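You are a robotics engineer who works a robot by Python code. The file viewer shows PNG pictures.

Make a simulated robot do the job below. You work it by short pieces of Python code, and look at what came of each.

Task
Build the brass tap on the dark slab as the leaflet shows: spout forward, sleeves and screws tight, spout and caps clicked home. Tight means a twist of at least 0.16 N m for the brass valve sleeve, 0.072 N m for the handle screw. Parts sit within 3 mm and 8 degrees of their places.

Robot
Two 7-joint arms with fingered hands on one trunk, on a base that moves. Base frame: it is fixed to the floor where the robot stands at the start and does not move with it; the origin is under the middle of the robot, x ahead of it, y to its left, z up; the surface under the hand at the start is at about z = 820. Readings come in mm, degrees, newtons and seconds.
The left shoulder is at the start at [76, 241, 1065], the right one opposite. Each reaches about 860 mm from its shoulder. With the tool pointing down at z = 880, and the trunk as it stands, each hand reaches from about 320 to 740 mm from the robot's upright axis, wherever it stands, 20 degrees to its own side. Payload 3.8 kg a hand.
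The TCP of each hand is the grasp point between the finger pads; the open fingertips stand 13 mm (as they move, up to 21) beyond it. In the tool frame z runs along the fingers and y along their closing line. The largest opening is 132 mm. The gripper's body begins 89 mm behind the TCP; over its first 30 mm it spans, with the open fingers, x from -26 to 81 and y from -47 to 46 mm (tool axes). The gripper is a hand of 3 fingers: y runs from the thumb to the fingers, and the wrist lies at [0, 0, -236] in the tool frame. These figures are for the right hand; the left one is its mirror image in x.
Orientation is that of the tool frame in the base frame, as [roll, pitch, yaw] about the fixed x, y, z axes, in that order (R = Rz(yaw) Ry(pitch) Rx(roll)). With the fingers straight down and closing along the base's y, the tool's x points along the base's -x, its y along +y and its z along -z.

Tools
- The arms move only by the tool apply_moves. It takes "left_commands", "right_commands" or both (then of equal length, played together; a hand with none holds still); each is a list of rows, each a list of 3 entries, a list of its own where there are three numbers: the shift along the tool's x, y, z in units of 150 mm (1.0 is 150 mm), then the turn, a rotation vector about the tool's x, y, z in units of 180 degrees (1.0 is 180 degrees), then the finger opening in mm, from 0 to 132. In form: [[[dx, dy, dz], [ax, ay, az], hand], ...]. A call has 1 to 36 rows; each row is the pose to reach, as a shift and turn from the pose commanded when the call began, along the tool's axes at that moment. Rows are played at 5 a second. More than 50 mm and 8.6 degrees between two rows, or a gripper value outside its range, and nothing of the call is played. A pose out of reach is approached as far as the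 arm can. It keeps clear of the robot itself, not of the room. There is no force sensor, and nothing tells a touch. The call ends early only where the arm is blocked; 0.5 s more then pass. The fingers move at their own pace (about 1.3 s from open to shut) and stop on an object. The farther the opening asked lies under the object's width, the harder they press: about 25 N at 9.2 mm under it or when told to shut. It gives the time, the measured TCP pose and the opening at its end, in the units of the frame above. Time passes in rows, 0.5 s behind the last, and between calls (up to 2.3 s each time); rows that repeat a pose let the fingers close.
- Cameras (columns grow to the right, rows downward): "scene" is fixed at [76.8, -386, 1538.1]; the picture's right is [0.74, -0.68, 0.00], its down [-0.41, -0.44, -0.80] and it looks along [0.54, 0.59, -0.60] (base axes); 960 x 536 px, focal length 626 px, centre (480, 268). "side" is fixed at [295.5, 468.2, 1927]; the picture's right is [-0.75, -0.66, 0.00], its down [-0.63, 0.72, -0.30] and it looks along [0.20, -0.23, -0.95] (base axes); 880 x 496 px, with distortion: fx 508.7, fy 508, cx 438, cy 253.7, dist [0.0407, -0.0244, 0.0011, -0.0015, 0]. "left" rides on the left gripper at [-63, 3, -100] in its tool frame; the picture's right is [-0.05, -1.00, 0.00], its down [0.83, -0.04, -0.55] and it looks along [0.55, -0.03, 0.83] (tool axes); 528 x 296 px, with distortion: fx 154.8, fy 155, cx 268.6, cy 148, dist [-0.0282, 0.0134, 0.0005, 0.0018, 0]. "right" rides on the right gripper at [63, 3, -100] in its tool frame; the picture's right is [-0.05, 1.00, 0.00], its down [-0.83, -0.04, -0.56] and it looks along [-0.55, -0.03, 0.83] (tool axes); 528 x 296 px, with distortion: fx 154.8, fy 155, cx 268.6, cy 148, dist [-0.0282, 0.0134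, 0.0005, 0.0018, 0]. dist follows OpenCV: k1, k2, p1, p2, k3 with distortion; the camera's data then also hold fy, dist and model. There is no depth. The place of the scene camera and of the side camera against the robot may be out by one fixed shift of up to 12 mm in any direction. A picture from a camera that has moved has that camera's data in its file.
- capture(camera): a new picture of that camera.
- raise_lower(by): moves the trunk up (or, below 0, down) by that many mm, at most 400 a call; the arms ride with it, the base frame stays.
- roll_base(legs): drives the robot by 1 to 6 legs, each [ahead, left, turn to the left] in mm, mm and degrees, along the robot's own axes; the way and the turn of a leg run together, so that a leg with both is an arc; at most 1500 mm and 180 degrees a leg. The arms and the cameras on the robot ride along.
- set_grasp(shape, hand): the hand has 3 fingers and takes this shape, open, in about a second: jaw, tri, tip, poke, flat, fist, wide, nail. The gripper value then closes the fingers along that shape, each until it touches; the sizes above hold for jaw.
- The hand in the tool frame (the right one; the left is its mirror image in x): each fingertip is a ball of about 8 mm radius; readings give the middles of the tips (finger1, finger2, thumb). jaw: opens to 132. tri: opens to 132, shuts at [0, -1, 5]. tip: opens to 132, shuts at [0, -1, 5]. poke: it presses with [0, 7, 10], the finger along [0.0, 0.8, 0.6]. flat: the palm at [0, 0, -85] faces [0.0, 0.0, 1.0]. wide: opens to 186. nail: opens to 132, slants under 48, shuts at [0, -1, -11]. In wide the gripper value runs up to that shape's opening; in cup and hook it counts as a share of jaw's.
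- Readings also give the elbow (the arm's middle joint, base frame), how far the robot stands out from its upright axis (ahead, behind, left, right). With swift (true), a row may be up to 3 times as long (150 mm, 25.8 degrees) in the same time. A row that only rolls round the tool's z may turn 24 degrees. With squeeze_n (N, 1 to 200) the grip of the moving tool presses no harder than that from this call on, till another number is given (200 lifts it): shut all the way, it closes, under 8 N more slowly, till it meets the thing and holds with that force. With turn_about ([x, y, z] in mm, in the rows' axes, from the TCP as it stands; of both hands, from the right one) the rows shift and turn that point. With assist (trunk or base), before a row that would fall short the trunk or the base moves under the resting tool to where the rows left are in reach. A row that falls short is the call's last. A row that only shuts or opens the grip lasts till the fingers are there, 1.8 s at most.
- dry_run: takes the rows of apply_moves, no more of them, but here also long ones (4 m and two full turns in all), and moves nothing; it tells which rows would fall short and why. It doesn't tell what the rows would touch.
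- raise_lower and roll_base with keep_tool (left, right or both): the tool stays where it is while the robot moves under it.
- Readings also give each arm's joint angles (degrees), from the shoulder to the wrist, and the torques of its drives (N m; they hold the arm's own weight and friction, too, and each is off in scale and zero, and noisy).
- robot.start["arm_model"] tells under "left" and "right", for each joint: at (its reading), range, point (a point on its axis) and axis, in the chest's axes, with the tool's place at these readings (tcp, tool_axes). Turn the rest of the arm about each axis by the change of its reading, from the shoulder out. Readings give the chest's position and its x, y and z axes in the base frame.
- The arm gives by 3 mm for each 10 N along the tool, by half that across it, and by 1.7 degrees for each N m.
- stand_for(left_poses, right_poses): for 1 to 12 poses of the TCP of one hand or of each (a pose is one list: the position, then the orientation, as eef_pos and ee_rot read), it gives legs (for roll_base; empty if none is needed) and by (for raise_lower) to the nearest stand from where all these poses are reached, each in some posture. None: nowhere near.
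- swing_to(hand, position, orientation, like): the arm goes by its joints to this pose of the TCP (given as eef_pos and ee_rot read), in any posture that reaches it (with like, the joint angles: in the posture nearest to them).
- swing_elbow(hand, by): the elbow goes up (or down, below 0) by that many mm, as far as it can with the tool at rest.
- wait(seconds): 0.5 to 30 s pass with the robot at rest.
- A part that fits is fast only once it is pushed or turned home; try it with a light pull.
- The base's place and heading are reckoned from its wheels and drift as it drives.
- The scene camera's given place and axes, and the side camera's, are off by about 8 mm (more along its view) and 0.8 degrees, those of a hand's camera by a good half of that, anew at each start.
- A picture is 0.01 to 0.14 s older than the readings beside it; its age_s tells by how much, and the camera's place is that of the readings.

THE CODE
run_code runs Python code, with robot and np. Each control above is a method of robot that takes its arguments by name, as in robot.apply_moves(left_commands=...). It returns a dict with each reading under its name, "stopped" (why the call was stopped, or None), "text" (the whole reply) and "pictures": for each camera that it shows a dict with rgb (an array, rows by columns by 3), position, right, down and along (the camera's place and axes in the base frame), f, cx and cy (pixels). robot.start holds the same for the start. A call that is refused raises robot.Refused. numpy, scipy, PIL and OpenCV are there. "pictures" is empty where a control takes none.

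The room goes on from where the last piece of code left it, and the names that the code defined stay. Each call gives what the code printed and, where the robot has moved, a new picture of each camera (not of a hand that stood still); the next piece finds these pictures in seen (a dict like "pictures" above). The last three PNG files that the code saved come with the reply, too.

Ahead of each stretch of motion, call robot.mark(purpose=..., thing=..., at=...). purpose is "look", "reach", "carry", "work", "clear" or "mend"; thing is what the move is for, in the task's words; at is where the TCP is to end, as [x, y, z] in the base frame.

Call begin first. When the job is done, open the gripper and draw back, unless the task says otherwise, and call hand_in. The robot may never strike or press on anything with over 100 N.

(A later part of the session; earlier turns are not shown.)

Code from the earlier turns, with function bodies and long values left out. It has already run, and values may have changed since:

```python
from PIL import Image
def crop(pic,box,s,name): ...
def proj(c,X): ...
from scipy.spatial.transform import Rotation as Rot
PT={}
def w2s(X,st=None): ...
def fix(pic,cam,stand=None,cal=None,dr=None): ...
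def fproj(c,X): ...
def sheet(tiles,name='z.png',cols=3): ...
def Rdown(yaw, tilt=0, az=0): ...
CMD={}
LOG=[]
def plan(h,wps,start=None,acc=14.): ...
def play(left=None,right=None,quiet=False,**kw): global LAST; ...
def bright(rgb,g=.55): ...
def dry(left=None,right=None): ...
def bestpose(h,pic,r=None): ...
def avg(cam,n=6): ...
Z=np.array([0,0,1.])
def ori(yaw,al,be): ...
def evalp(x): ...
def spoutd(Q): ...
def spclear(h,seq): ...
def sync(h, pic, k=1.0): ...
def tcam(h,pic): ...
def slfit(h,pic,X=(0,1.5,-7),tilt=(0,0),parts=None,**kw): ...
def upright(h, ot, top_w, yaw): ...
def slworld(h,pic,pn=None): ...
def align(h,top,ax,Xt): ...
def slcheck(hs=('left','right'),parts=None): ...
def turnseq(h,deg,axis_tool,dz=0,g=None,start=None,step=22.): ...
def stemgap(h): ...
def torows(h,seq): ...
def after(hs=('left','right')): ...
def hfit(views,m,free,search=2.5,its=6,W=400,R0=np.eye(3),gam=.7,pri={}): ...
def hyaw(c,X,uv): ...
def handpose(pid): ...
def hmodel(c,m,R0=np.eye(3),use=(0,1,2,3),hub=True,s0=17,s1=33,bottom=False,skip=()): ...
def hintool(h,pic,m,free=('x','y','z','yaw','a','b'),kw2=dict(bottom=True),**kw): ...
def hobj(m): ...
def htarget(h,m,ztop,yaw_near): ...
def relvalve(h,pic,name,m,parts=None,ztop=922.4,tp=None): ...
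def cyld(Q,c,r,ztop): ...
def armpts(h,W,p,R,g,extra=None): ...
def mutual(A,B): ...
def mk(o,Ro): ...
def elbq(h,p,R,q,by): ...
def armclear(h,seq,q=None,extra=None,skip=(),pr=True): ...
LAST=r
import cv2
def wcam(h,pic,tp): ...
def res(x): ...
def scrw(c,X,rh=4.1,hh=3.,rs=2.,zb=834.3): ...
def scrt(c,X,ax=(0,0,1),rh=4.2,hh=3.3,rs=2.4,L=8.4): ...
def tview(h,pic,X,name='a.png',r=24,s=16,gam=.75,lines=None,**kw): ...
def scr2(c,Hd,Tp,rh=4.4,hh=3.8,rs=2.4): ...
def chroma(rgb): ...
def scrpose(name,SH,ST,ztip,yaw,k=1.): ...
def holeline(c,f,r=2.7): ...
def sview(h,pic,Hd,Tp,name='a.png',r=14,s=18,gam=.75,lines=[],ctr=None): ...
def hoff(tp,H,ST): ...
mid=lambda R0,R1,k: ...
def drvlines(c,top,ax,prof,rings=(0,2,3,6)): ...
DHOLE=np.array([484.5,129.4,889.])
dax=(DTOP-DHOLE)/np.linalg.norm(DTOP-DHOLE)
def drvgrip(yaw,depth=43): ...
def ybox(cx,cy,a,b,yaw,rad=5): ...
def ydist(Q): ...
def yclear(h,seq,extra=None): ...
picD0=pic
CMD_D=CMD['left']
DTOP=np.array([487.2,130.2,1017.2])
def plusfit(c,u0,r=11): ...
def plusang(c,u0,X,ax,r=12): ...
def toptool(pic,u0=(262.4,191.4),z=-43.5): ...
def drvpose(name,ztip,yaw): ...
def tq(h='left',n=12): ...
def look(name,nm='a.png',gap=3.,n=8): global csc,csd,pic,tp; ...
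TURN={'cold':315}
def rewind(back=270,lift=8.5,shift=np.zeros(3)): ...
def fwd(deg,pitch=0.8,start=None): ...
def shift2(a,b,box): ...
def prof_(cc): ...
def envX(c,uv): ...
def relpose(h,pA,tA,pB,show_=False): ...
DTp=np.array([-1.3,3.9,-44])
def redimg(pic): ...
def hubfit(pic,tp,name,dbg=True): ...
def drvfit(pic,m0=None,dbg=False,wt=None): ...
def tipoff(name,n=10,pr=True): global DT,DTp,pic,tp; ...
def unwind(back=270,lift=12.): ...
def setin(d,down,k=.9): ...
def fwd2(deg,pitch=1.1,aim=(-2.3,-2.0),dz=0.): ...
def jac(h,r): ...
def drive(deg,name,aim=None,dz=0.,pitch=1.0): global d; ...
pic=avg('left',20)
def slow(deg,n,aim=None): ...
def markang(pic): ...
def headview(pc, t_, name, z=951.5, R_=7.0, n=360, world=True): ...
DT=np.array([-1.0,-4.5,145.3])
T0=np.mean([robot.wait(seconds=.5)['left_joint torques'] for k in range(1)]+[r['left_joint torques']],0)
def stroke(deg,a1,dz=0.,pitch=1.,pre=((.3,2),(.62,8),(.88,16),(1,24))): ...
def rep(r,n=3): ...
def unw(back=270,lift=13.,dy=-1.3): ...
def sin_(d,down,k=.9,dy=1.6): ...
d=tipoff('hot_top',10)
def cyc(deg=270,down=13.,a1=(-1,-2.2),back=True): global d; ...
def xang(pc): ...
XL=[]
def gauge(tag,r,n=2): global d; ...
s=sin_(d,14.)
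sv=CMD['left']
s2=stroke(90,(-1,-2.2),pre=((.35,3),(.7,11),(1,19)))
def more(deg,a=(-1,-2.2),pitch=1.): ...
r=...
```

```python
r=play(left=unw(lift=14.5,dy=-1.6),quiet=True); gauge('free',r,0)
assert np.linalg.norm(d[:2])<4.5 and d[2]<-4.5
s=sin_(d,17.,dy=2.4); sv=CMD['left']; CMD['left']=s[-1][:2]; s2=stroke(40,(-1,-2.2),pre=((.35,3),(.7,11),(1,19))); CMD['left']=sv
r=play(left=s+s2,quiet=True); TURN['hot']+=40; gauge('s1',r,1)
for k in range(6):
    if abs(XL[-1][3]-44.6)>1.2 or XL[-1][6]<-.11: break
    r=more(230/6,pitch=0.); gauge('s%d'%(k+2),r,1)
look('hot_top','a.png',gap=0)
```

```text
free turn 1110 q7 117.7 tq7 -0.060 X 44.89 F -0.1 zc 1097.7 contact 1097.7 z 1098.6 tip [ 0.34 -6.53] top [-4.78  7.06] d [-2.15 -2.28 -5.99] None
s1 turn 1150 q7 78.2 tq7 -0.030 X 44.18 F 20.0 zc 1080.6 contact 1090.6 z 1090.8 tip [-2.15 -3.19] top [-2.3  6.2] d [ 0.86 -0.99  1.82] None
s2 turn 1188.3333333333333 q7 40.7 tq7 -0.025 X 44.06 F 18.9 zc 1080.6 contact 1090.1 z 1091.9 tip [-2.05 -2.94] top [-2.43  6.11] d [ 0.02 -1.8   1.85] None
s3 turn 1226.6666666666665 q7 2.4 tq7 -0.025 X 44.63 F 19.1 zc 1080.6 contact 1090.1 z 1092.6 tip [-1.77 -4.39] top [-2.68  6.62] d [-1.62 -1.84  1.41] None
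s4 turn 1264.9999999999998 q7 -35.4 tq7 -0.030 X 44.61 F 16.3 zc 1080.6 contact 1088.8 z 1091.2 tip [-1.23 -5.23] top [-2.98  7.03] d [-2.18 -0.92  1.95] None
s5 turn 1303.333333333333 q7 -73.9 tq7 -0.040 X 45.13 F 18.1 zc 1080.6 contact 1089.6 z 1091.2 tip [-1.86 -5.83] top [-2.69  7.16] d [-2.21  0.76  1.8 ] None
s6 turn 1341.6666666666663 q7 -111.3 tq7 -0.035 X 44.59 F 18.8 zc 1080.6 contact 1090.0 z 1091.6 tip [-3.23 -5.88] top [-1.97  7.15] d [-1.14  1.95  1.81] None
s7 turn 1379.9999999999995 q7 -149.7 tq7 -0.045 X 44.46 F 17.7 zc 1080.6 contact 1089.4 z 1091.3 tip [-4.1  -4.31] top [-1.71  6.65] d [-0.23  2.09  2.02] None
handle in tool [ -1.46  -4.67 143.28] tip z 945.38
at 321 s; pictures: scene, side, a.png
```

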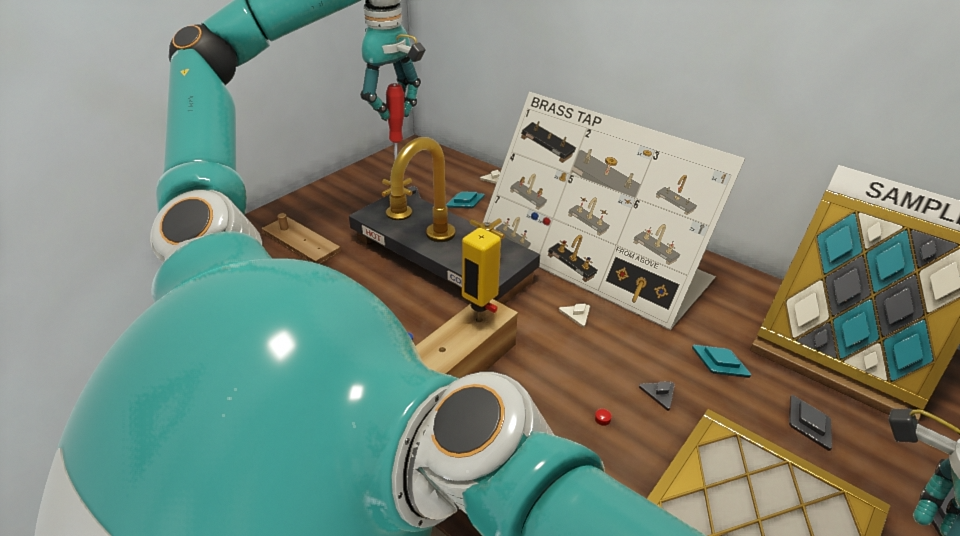

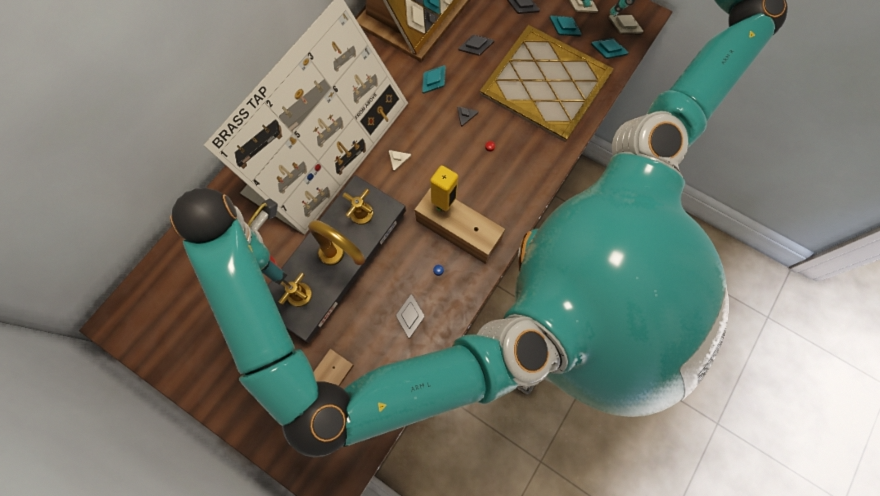

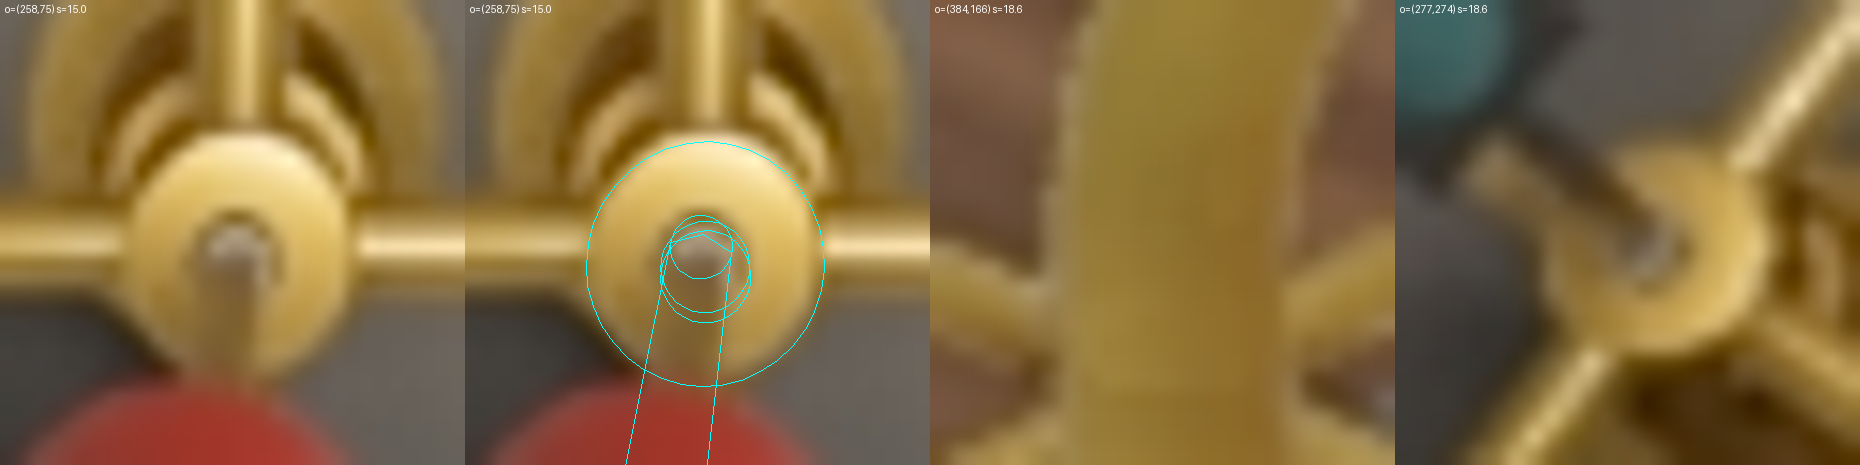

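```python
scR=fix(avg('scene',30),'scene')
names=['scD2','scC1','scF','scG','scH','scI','scJ','scK','scL','scM','scN','scO','cscHot0','scR']
u=proj(scR,np.r_[PT['cold_top'][:2],950]); print(u)
ts=[]
for nm in names:
    I=globals()[nm]['rgb']; x0,y0=int(u[0])-10,int(u[1])-11
    im=Image.fromarray(bright(I[y0:y0+20,x0:x0+20],.9)).resize((340,340),Image.BICUBIC); from PIL import ImageDraw; dr0=ImageDraw.Draw(im); dr0.text((3,3),nm,fill=(255,255,255))
    for z,col in ((947.4,(0,255,255)),(951.2,(255,0,255))):
        v=(np.array(proj(scR,np.r_[PT['cold_top'][:2],z]))-[x0-.5,y0-.5])*17; dr0.line([(0,v[1]),(40,v[1])],fill=col); dr0.line([(300,v[1]),(340,v[1])],fill=col)
    ts.append(im)
sheet(ts,'a.png',5)
ts=[]
for nm in ['picS4','picS5','picS6','picS7','picScrHot','picT0','picT','picScrCold']:
    ts.append(Image.fromarray(globals()[nm]['rgb']).crop((190,60,350,220)).resize((480,480),Image.LANCZOS))
sheet(ts,'b.png',4)
```

```text
[486.89 223.3 ]
at 321 s; pictures: a.png, b.png
```

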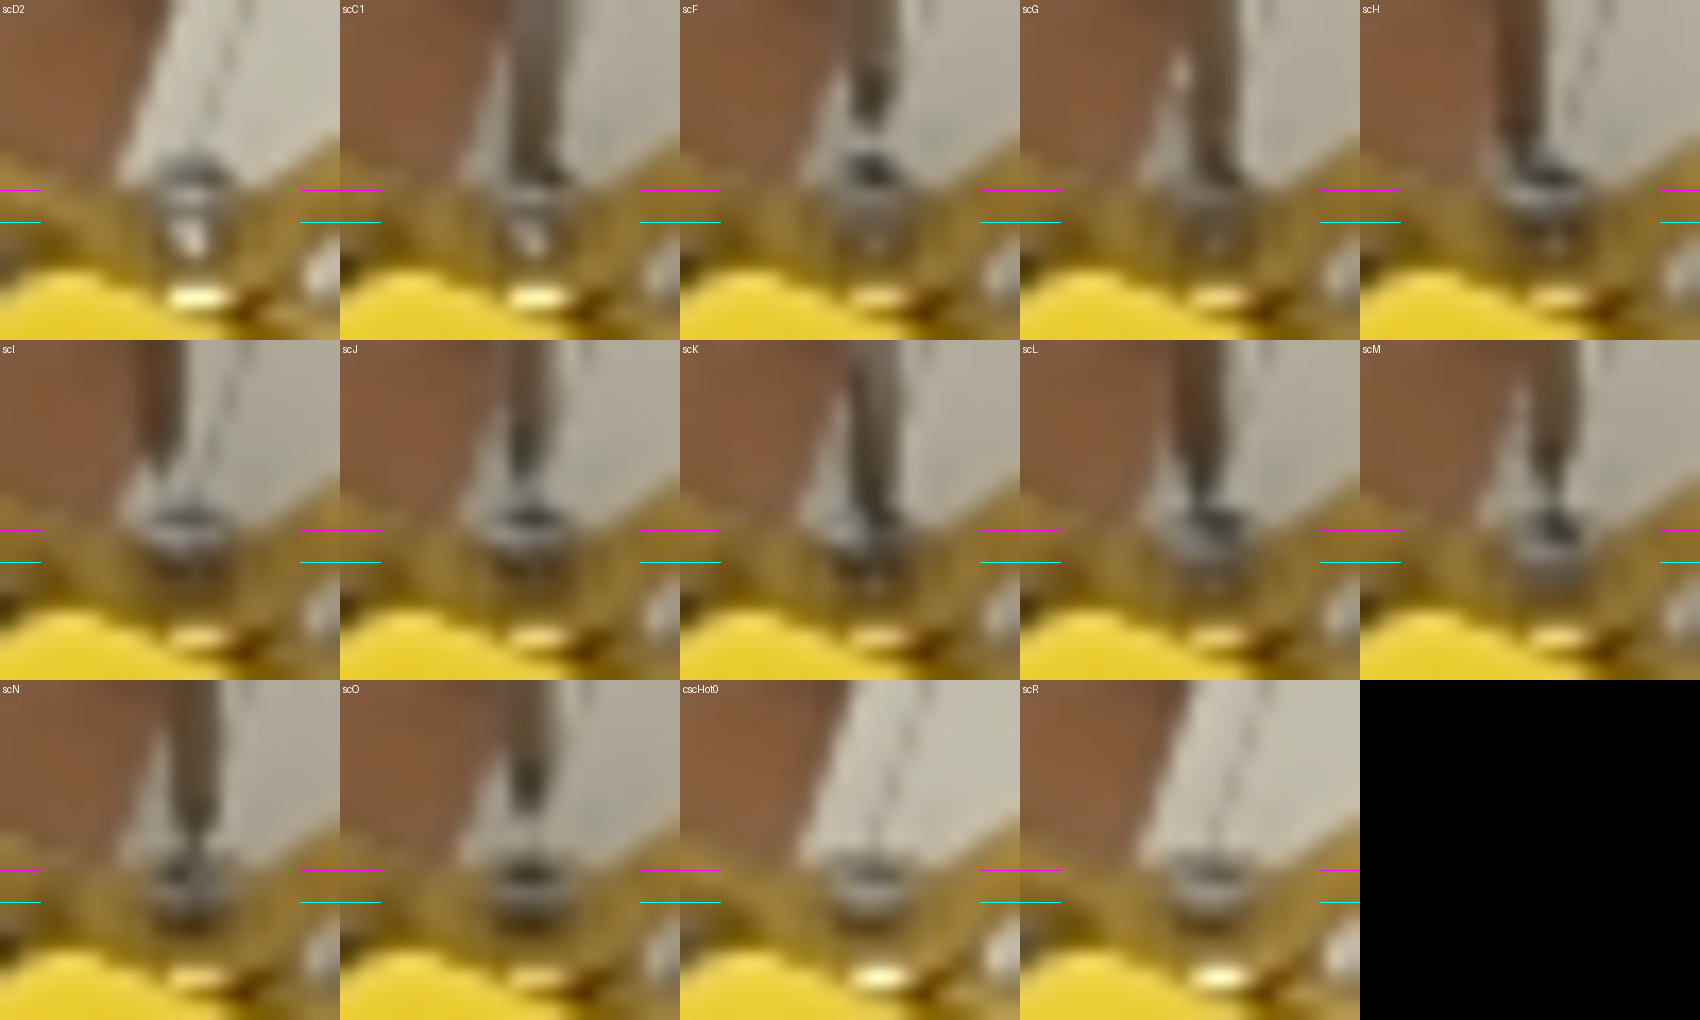

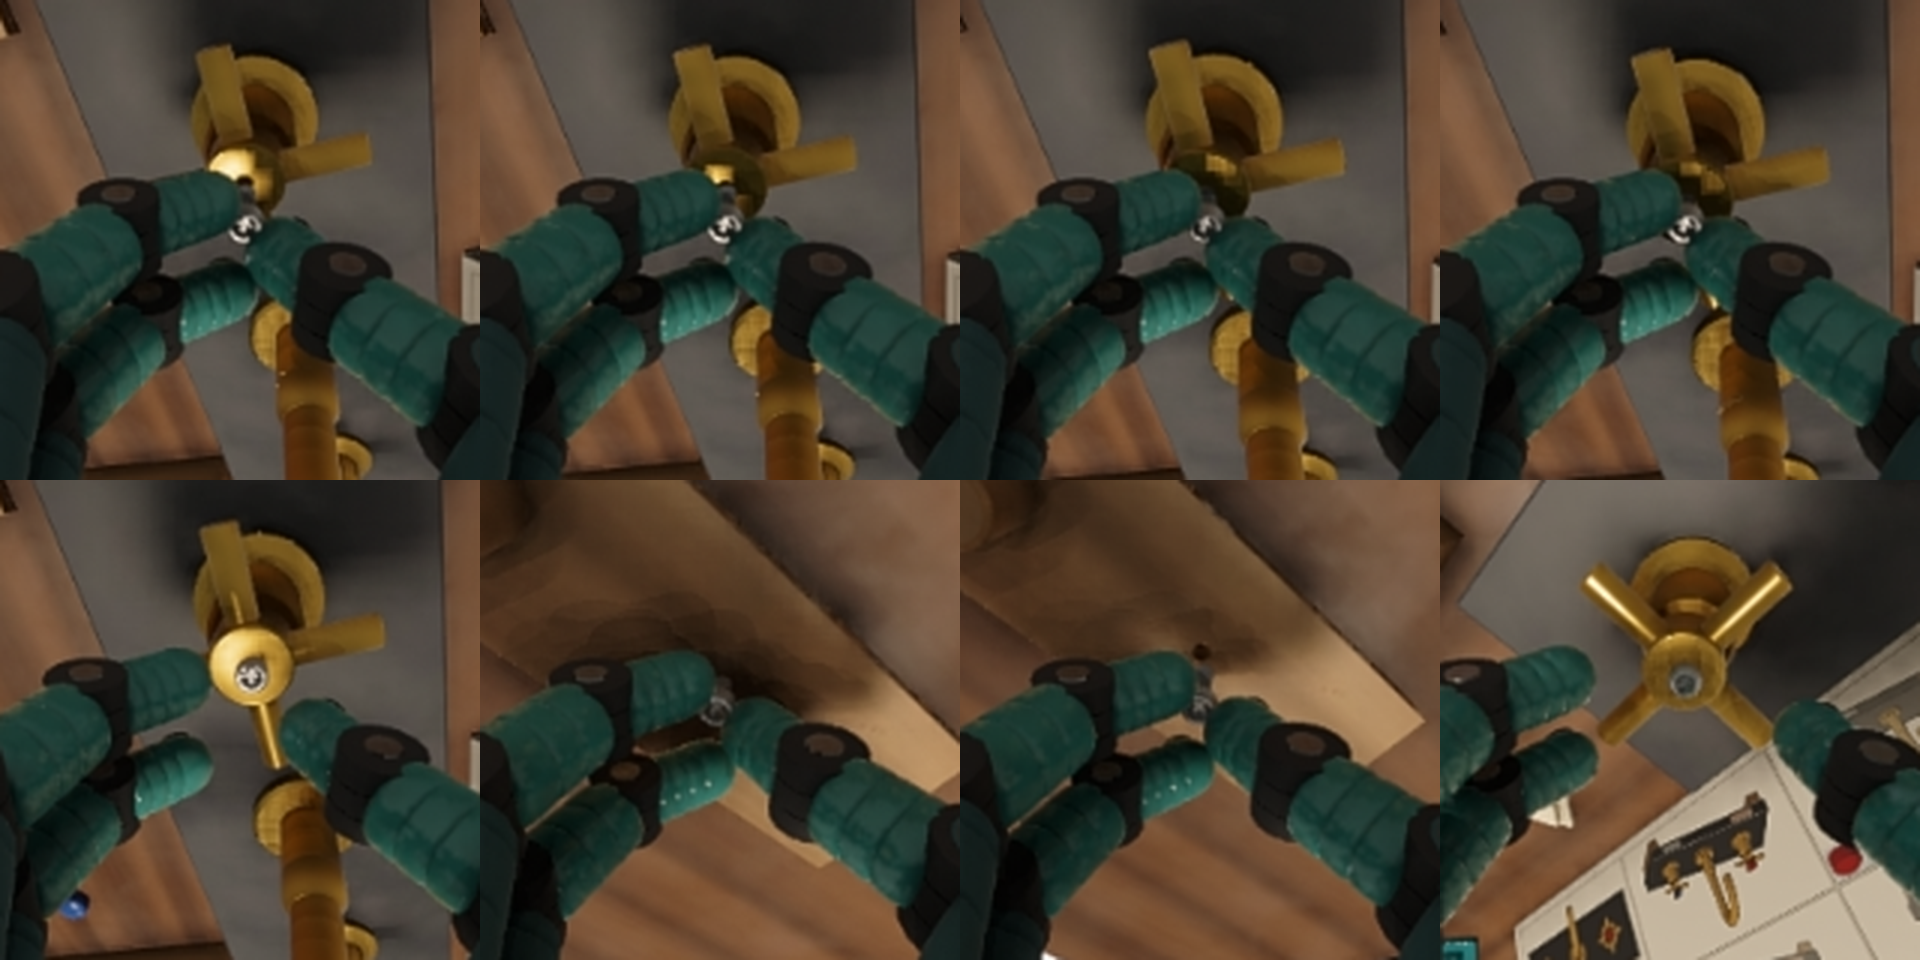

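```python
def xscale(pA,pB):
    # similarity between the driver's end in two hand pictures (rectified on the plane of its end)
    def rect(pc):
        c=tcam('left',pc); T_,_=drvfit(pc); a=np.linspace(-14,14,141); A,B=np.meshgrid(a,a,indexing='ij')
        X=T_+np.c_[A.ravel(),B.ravel(),np.zeros(A.size)]; uv=fproj(c,X).astype(np.float32).reshape(141,141,2)
        I=cv2.remap(pc['rgb'].astype(np.float32),uv[...,0],uv[...,1],cv2.INTER_CUBIC); return cv2.GaussianBlur(np.clip((I[...,1]+I[...,2])/(2*I[...,0]+1),.3,.9),(0,0),2),A**2+B**2<7.5**2
    (a,m),(b,_)=rect(pA),rect(pB); W=np.eye(2,3,dtype=np.float32)
    cc_,W=cv2.findTransformECC(a,b,W,cv2.MOTION_AFFINE,(3,200,1e-7),m.astype(np.uint8),1)
    return W[0,0],W[1,1],np.degrees((W[1,0]-W[0,1])/2)
ends=[x for x in XL if x[0] in('end2','end3','q3','s7')]
tA=bestpose('left',ends[-1][2])
for x in ends[:-1]:
    print(x[0],x[1],'F',round(x[4],1),end=' '); relpose('left',ends[-1][2],tA,x[2]); sx,sy,an=xscale(ends[-1][2],x[2]); print('   scale',round(sx,4),round(sy,4),'slip mm',round((sy-1)*56,2),'ang',round(an,2))
```

```text
end2 570 F 14.1 33 feat; d [ 0.31 -0.6   2.63 -0.32  0.1  -0.03] sd [0.54 1.22 0.43 0.26 0.1  0.04] res 0.192
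   scale 0.9812 0.9924 slip mm -0.43 ang -0.02
end3 840 F 14.4 33 feat; d [-0.63 -0.39  2.07 -0.24  0.16 -0.03] sd [0.37 0.68 0.26 0.15 0.07 0.03] res 0.17
   scale 0.9871 0.9931 slip mm -0.39 ang 0.1
q3 1110 F 15.6 33 feat; d [ 0.3  -0.6   1.11 -0.14  0.16 -0.31] sd [0.27 0.43 0.16 0.09 0.05 0.02] res 0.114
   scale 1.0004 1.0029 slip mm 0.16 ang -0.39
at 321 s; pictures: none, as the robot has not moved
```

```python
r=play(left=unw(lift=16.5,dy=-2.2),quiet=True); gauge('free',r,0); look('hot_top','b.png',gap=0)
assert np.linalg.norm(d[:2])<4.5 and d[2]<-4.
s=sin_(d,20.5,dy=3.2); sv=CMD['left']; CMD['left']=s[-1][:2]; s2=stroke(67.5,(-1,-2.2),pre=((.35,3),(.7,11),(1,19))); CMD['left']=sv
r=play(left=s+s2,quiet=True); TURN['hot']+=67.5; gauge('t1',r,1)
for k in range(3):
    if abs(XL[-1][3]-44.6)>1.5 or XL[-1][6]<-.11: break
    r=more(67.5,pitch=0.); gauge('t%d'%(k+2),r,1)
look('hot_top','a.png',gap=0)
if XL[-1][0]=='t4': relpose('left',ends[-1][2],tA,XL[-1][2]); print(xscale(ends[-1][2],XL[-1][2]))
```

```text
free turn 1379.9999999999995 q7 117.8 tq7 -0.070 X 44.52 F 0.9 zc 1097.1 contact 1097.6 z 1098.3 tip [ 0.04 -6.19] top [-4.79  6.95] d [-2.8  -1.27 -4.63] None
handle in tool [ -2.47  -4.7  149.92] tip z 952.03
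t1 turn 1447.4999999999995 q7 51.8 tq7 -0.025 X 44.53 F 23.7 zc 1076.4 contact 1088.2 z 1090.2 tip [-3.6  -5.32] top [-1.44  7.39] d [ 0.04 -1.84  3.14] None
t2 turn 1514.9999999999995 q7 -15.3 tq7 -0.060 X 44.07 F 24.8 zc 1076.4 contact 1088.8 z 1089.8 tip [-1.58 -4.38] top [-2.21  7.04] d [-1.94 -1.29  3.2 ] None
t3 turn 1582.4999999999995 q7 -82.9 tq7 -0.050 X 44.19 F 25.4 zc 1076.4 contact 1089.1 z 1090.5 tip [-3.07 -5.23] top [-1.6   7.54] d [-2.47  1.1   3.14] None
t4 turn 1649.9999999999995 q7 -149.2 tq7 -0.025 X 43.92 F 23.8 zc 1076.4 contact 1088.3 z 1089.3 tip [-4.24 -4.81] top [-1.16  7.29] d [-0.17  2.18  3.45] None
handle in tool [ -1.52  -5.23 141.85] tip z 943.96
33 feat; d [-0.1   0.45 -0.85 -0.11 -0.2   0.2 ] sd [0.35 0.42 0.18 0.09 0.06 0.02] res 0.114
(np.float32(1.0204587), np.float32(1.0195117), np.float32(0.4004881))
at 332 s; pictures: scene, side, b.png, a.png
```

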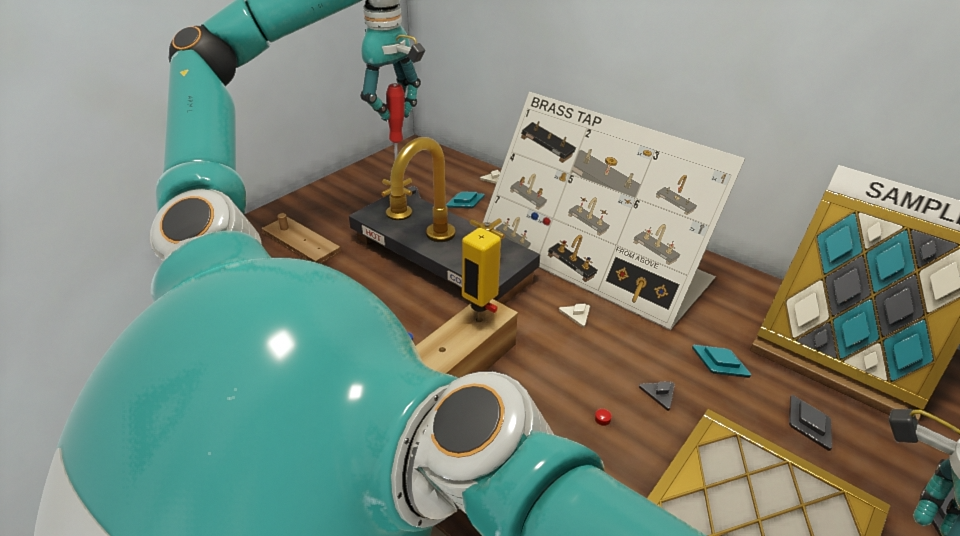

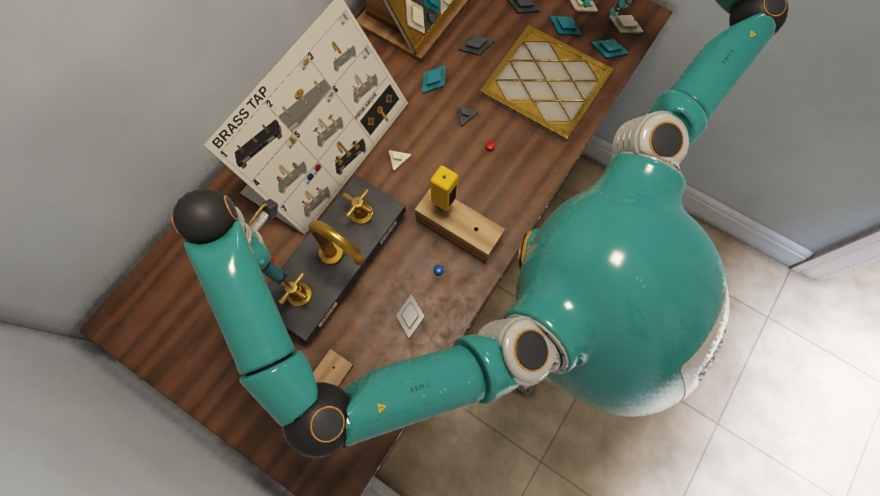

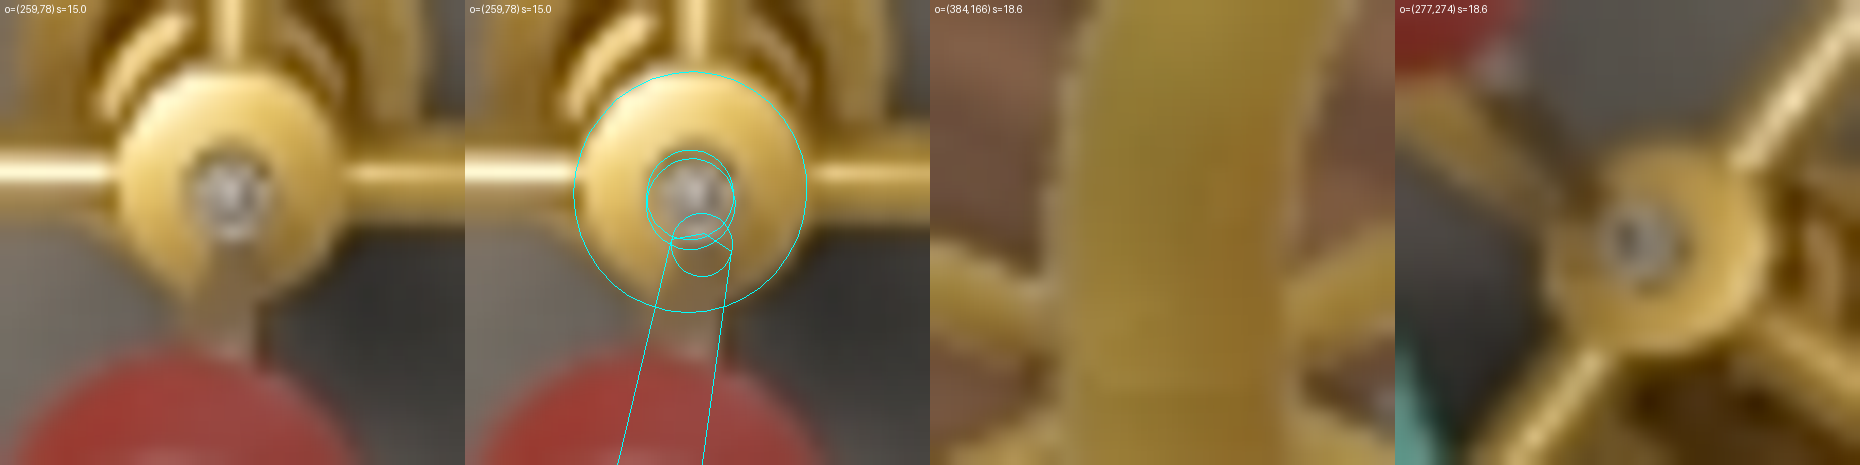

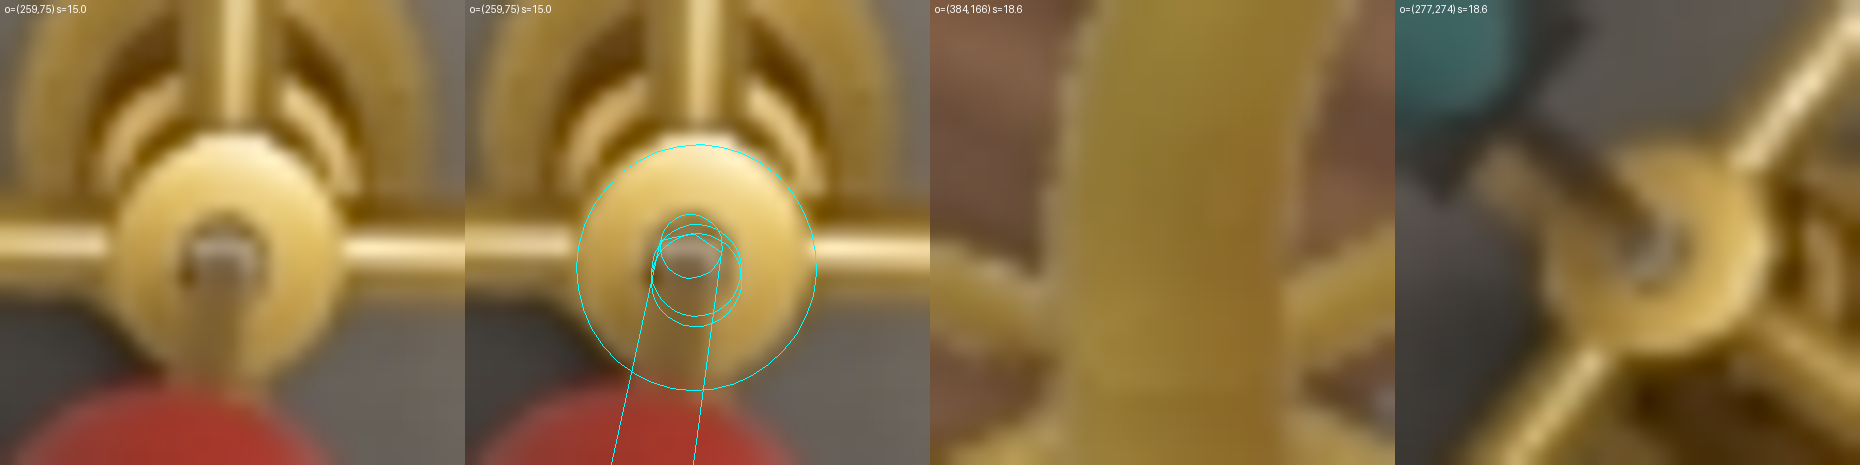

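```python
ref=XL[0][2]
for x in XL:
    sx,sy,an=xscale(ref,x[2]); T_,tip=drvfit(x[2])
    print('%5s %5.0f F %4.1f  slip %.2f %.2f  ang %.2f X %.2f'%(x[0],x[1],x[4],(sx-1)*56,(sy-1)*56,an,x[3]),T_[:2],tip[:2])
for nm in ['picD1','picD2','picC0','picF','picG','picG2','picI','picK','picP0','picO','picQ','picHot0']:
    try:
        pc=globals()[nm]; sx,sy,an=xscale(ref,pc); T_,tip=drvfit(pc); print('%7s slip %.2f %.2f ang %.2f X %.2f'%(nm,(sx-1)*56,(sy-1)*56,an,xang(pc)%90),T_[:2],tip[:2])
    except Exception as e: print(nm,'fail')
```

```text
end2   570 F 14.1  slip 0.00 0.00  ang 0.00 X 44.34 [-2.64  6.02] [-3.5  -4.18]
 free   570 F  0.6  slip -0.69 -0.95  ang -0.03 X 44.35 [-4.07  6.54] [-2.41 -6.01]
 end3   840 F 14.4  slip 0.36 0.07  ang 0.11 X 44.31 [-2.45  5.78] [-4.06 -3.45]
 free   840 F  0.1  slip -0.55 -0.70  ang -0.24 X 44.62 [-4.14  6.37] [-2.3  -5.55]
   q1   930 F 16.5  slip 0.56 -0.20  ang 0.19 X 44.29 [-2.55  6.03] [-3.83 -3.59]
   q2  1020 F 16.1  slip -1.30 -2.75  ang 0.11 X 44.78 [-2.32  6.18] [-3.97 -4.09]
   q3  1110 F 15.6  slip 1.18 0.59  ang -0.42 X 44.89 [-2.39  6.4 ] [-4.23 -4.31]
 free  1110 F -0.1  slip -0.91 -0.46  ang -0.43 X 44.89 [-4.78  7.06] [-1.19 -6.87]
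   s1  1150 F 20.0  slip 1.53 1.82  ang 0.34 X 44.18 [-2.3  6.2] [-3.83 -3.23]
   s2  1188 F 18.9  slip 1.39 1.33  ang 0.40 X 44.06 [-2.43  6.11] [-3.6  -3.27]
   s3  1227 F 19.1  slip 0.91 1.02  ang -0.03 X 44.63 [-2.68  6.62] [-3.29 -4.79]
   s4  1265 F 16.3  slip -0.68 -0.45  ang -0.39 X 44.61 [-2.98  7.03] [-2.75 -5.51]
   s5  1303 F 18.1  slip 0.90 1.44  ang -0.53 X 45.13 [-2.69  7.16] [-3.4  -6.07]
   s6  1342 F 18.8  slip 1.26 1.19  ang -0.09 X 44.59 [-1.97  7.15] [-4.75 -6.07]
   s7  1380 F 17.7  slip 1.13 0.45  ang 0.02 X 44.46 [-1.71  6.65] [-5.55 -4.53]
 free  1380 F  0.9  slip -0.89 -0.13  ang -0.10 X 44.52 [-4.79  6.95] [-1.4  -6.49]
   t1  1447 F 23.7  slip 2.07 1.67  ang -0.15 X 44.53 [-1.44  7.39] [-5.2  -5.54]
   t2  1515 F 24.8  slip 1.46 1.74  ang 0.40 X 44.07 [-2.21  7.04] [-2.99 -4.61]
   t3  1582 F 25.4  slip 2.08 2.63  ang 0.31 X 44.19 [-1.6   7.54] [-4.6  -5.53]
   t4  1650 F 23.8  slip 2.37 1.61  ang 0.40 X 43.92 [-1.16  7.29] [-5.68 -5.04]
  picD1 slip -2.70 -5.51 ang 0.81 X 43.48 [-3.2   2.38] [-2.76 -1.93]
  picD2 slip -2.00 -3.98 ang 0.24 X 44.07 [-3.31  4.04] [-1.87 -3.32]
  picC0 slip -2.59 -4.32 ang 0.49 X 44.02 [-3.15  4.23] [-2.07 -3.18]
   picF slip -1.86 -4.02 ang 0.58 X 43.91 [-1.63  3.82] [-3.99 -2.1 ]
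   picG slip -1.09 -3.32 ang 0.97 X 43.34 [-1.89  2.72] [-3.44 -0.85]
  picG2 slip -0.30 -3.83 ang -0.09 X 44.40 [-0.35  3.8 ] [-7.09 -2.64]
   picI slip -1.13 -4.00 ang -0.27 X 44.75 [-1.79  3.9 ] [-5.6  -2.78]
   picK slip -0.66 -3.17 ang -0.25 X 44.58 [-1.56  4.44] [-5.2  -4.06]
  picP0 slip -2.16 -5.61 ang -0.80 X 44.70 [-0.96  5.16] [-6.43 -4.65]
   picO slip -0.56 -1.46 ang -0.80 X 45.20 [-3.5   5.75] [-2.96 -5.72]
   picQ slip -0.71 -1.57 ang -0.33 X 44.70 [-3.55  5.71] [-3.1  -5.54]
picHot0 slip -1.20 -1.35 ang 0.15 X 44.29 [-4.47  5.88] [-1.07 -5.71]
at 332 s; pictures: none, as the robot has not moved
```

```python
print([j['range'] for j in robot.start['arm_model']['left']['joints']] if 'joints' in robot.start['arm_model']['left'] else robot.start['arm_model']['left'])
print(LAST['left_joint angles'])
for dg in (15,25,35,50):
    s=turnseq('left',dg,np.r_[-1,-2.2,0],-5,0,step=6.); print(dg); dry(left=s)
csc=fix(avg('scene',12),'scene'); crop(csc,(350,40,450,200),8,'a.png')
crop(picD0,(150,20,400,270),4,'b.png')
```

```text
{'at': [51.03, 132.34, 18.45, 104.16, -35.9, 114.23, -50.5], 'range': [[-66.0, 170.0], [-23.0, 147.0], [-147.0, 147.0], [2.0, 144.0], [-164.0, 164.0], [-115.0, 115.0], [-172.0, 172.0]], 'point': [[20.0, 173.9, 0.0], [35.9, 240.7, 7.2], [3.9, 316.7, 57.8], [-59.6, 482.2, 200.6], [-24.2, 446.6, 286.7], [65.5, 329.3, 425.1], [90.3, 329.3, 376.0]], 'axis': [[0.0, -0.9553, -0.2955], [0.6289, -0.2298, 0.7428], [0.3305, -0.7857, -0.5229], [0.8666, 0.4721, -0.1616], [-0.4433, 0.5798, -0.6836], [0.5677, 0.7718, 0.2864], [-0.4507, 0.0002, 0.8927]], 'slides': [False, False, False, False, False, False, False], 'tcp': [172.0, 329.2, 214.1], 'tool_axes': [[-0.8927, -0.0002, -0.4507], [-0.0001, 1.0, -0.0003], [0.4507, -0.0002, -0.8927]]}
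[139.8, 86.3, -86.0, 84.8, -69.0, 108.6, -149.2]
15
every row is in reach
25
every row is in reach
35
left hand would fall short: row 6 (row 6: joint 6, 7 at its end (1 is at the shoulder); short by 2.0 mm and 8.0 degrees; another posture of the arm reaches the last pose; with assist the robot looks for a place from which the rows are in reach)
50
left hand would fall short: row 6, 7, 8, 9 (row 6: joint 6, 7 at its end (1 is at the shoulder); short by 2.0 mm and 7.0 degrees; another posture of the arm reaches the last pose; with assist the robot looks for a place from which the rows are in reach)
at 332 s; pictures: scene, side, a.png, b.png
```

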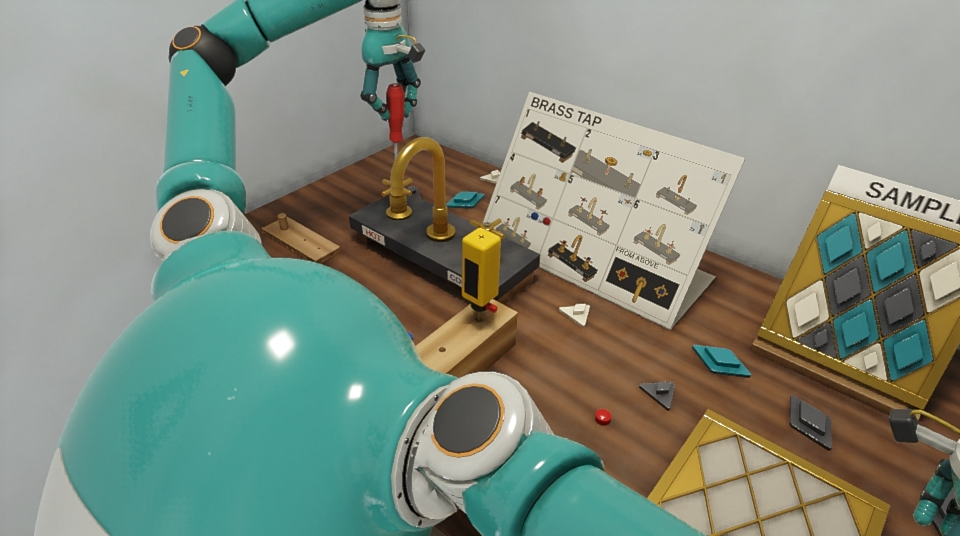

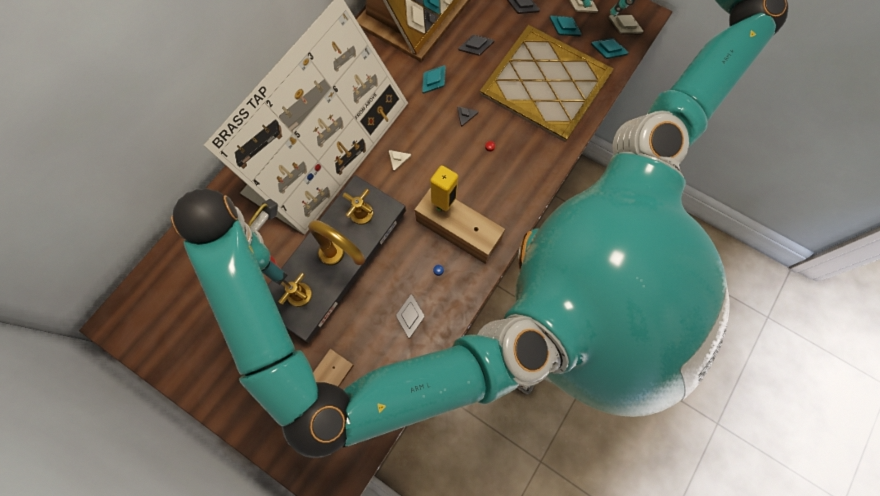

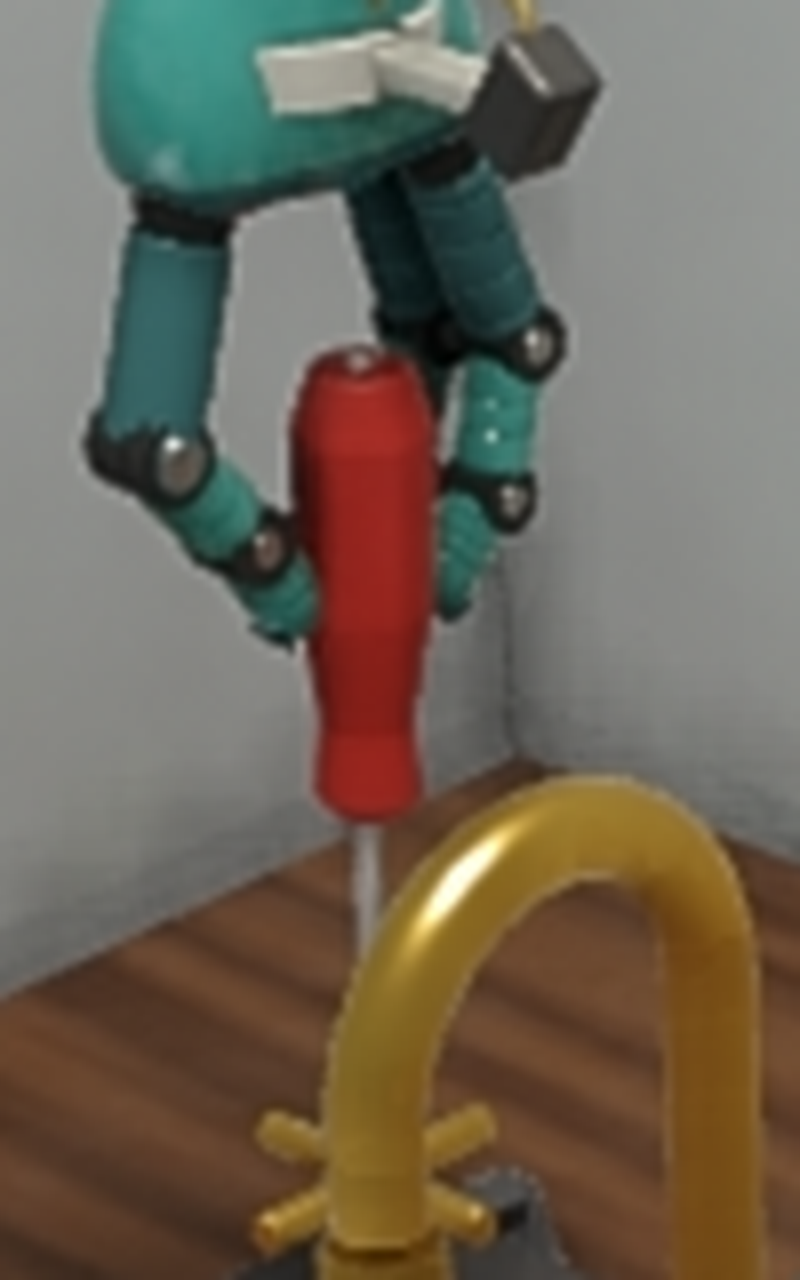

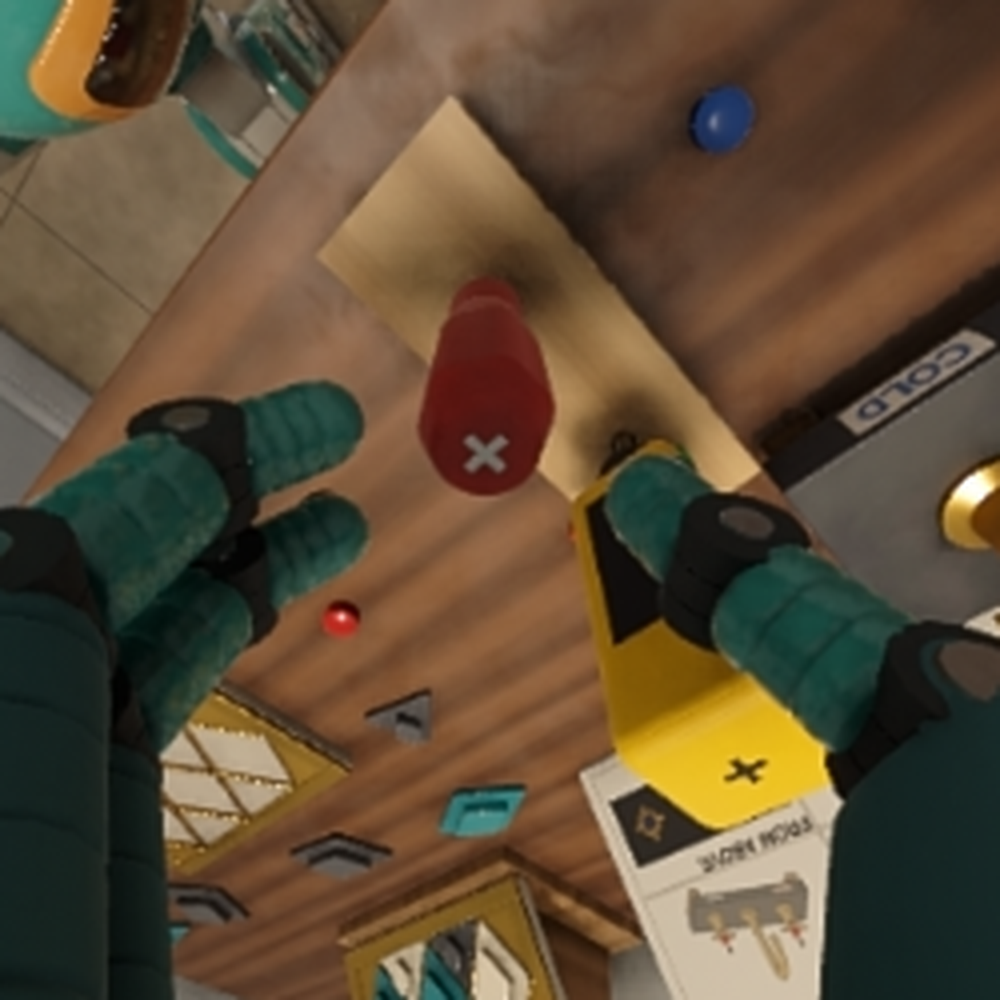

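```python
robot.mark(purpose='work',thing='handle screw (hot): feel the tightening twist',at=list(map(float,CMD['left'][0])))
FL=[]
def feel(step,n,a=(-1.5,-4.5)):
    for k in range(n):
        r=play(left=turnseq('left',step,np.r_[a,0],0,0),quiet=True); TURN['hot']+=step
        T=np.array([r['left_joint torques']]+[robot.wait(seconds=.5)['left_joint torques'] for j in range(1)])
        FL.append((TURN['hot'],T[:,6])); print(round(TURN['hot'],1),r['left_joint angles'][6],T[:,6],'F %.1f'%((T0[0]-T[:,0].mean())/.4),r['stopped'])
        if T[:,6].mean()<-.16: break
feel(.8,6)
```

```text
1650.8 -150.1 [-0.04 -0.01] F 23.4 None
1651.6 -150.6 [-0.05  0.01] F 23.7 None
1652.4 -151.7 [-0.02  0.  ] F 23.5 None
1653.2 -152.6 [-0.03  0.  ] F 23.4 None
1654.0 -153.2 [-0.02  0.  ] F 23.2 None
1654.8 -154.0 [-0.03 -0.02] F 24.9 None
at 338 s; pictures: scene, left, side
```

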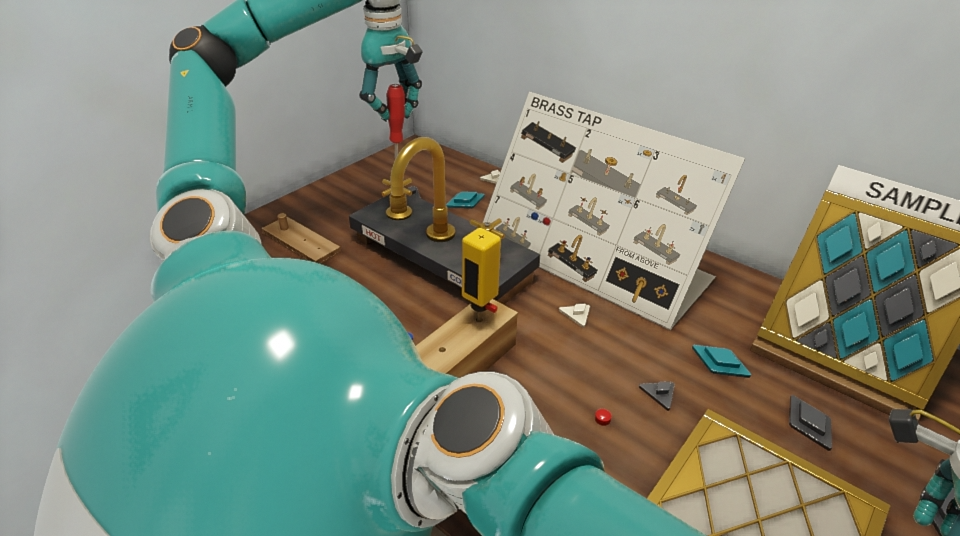

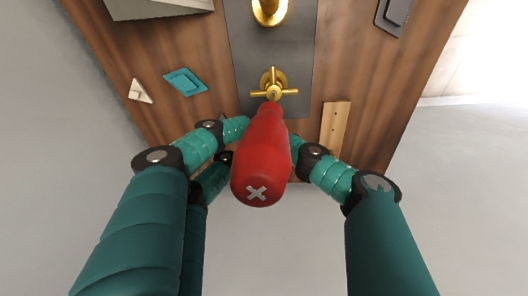

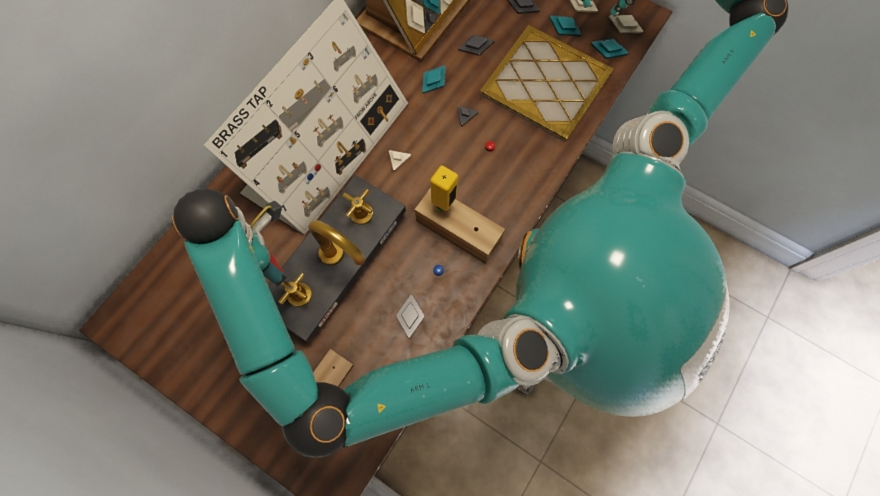

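```python
print(DHOLE,DTOP,dax,CMD_D[0])
DTn,DTpn=np.array([0.,-6.2,143.3]),np.array([-3.6,6.9,-46.])
def upright(yaw,DT_,DTp_):
    R=Rdown(yaw); ax=R@(DTp_-DT_); ax/=np.linalg.norm(ax)
    return Rot.align_vectors([Z],[ax])[0].as_matrix()@R
Hs=w2s(np.r_[484.3,129.5,890.]); print(Hs)
for yaw in range(20,250,15):
    R=upright(yaw,DTn,DTpn); p=np.r_[Hs[:2],828]-R@DTn
    print(yaw,p.round(),yclear('left',[(p,R,22),(p,R,40),(p+[0,0,40],R,40),(p+[0,0,70],R,40)]))
```

```text
[484.5 129.4 889. ] [ 487.2  130.2 1017.2] [0.02 0.01 1.  ] [489.42 129.27 974.23]
[487.96 130.73 890.  ]
20 [484. 132. 971.] [13.  9. 14. 22.]
35 [483. 131. 971.] [14. 11. 16. 23.]
50 [483. 130. 971.] [17. 15. 20. 25.]
65 [484. 129. 971.] [23. 23. 26. 30.]
80 [485. 128. 971.] [15. 15. 33. 37.]
95 [486. 127. 971.] [14. 14. 43. 45.]
110 [487. 126. 971.] [14. 14. 51. 51.]
125 [488. 126. 971.] [14. 14. 39. 40.]
140 [489. 126. 971.] [20. 20. 26. 29.]
155 [490. 127. 971.] [11.  9. 12. 19.]
170 [491. 127. 971.] [-1. -5.  1. 12.]
185 [492. 128. 971.] [-5. -9. -3. 10.]
200 [492. 129. 971.] [-5. -9. -3. 10.]
215 [493. 131. 971.] [ 1. -1.  3. 13.]
230 [492. 132. 971.] [14. 13. 15. 21.]
245 [492. 133. 971.] [22. 22. 29. 31.]
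at 338 s; pictures: none, as the robot has not moved
```

```python
p,R=CMD['left']; Rd=upright(65,DTn,DTpn); pd=np.r_[Hs[:2],901]-Rd@DTn
dex2=np.array([np.r_[DTpn+(DTn-DTpn)*t,13.5 if t<.55 else 3.5] for t in np.linspace(0,1,14)])
wps=[dict(p=[p[0],p[1]-2.5,1093],v=12,b=3),dict(p=[p[0],p[1]-2.5,1120],v=22,b=14),dict(p=[535,425,1112],R=Rdown(25),b=70),dict(p=[492,270,1085],R=Rdown(48),b=60),dict(p=pd+[0,4,20],R=Rd,b=25),dict(p=pd,R=Rd,v=16)]
s=plan('left',wps); AP,q=armclear('left',s,extra=dex2,skip=('red','cold','hot'))
print(yclear('left',s,dex2)); print(np.array([x[0]+x[1]@DTn for x in s]).round().tolist()); print(mutual if 0 else '')
dry(left=s)
```

```text
left 17 rows {'yellow': (29, 16), 'peg': (230, 0), 'spout': (45, 7), 'wall': (113, 6)} ikerr 0.0 
   end elbow [ 465.  410. 1332.] q [164.  52. -89. 124. -46.  79. -22.] 
   qmin [ 139.   52.  -89.   81.  -69.   79. -155.] qmax [165.  97. -82. 128. -44. 114. -22.]
[287. 291. 300. 293. 275. 260. 241. 215. 180. 145. 112.  81.  56.  43.  42.  39.  36.]
[[671.0, 486.0, 939.0], [671.0, 485.0, 951.0], [670.0, 484.0, 970.0], [649.0, 475.0, 975.0], [615.0, 460.0, 974.0], [578.0, 443.0, 971.0], [546.0, 418.0, 968.0], [523.0, 385.0, 962.0], [509.0, 347.0, 956.0], [499.0, 308.0, 949.0], [492.0, 269.0, 942.0], [489.0, 230.0, 936.0], [488.0, 192.0, 930.0], [488.0, 160.0, 925.0], [488.0, 140.0, 919.0], [488.0, 132.0, 907.0], [488.0, 131.0, 901.0]]

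every row is in reach
at 338 s; pictures: scene, side
```

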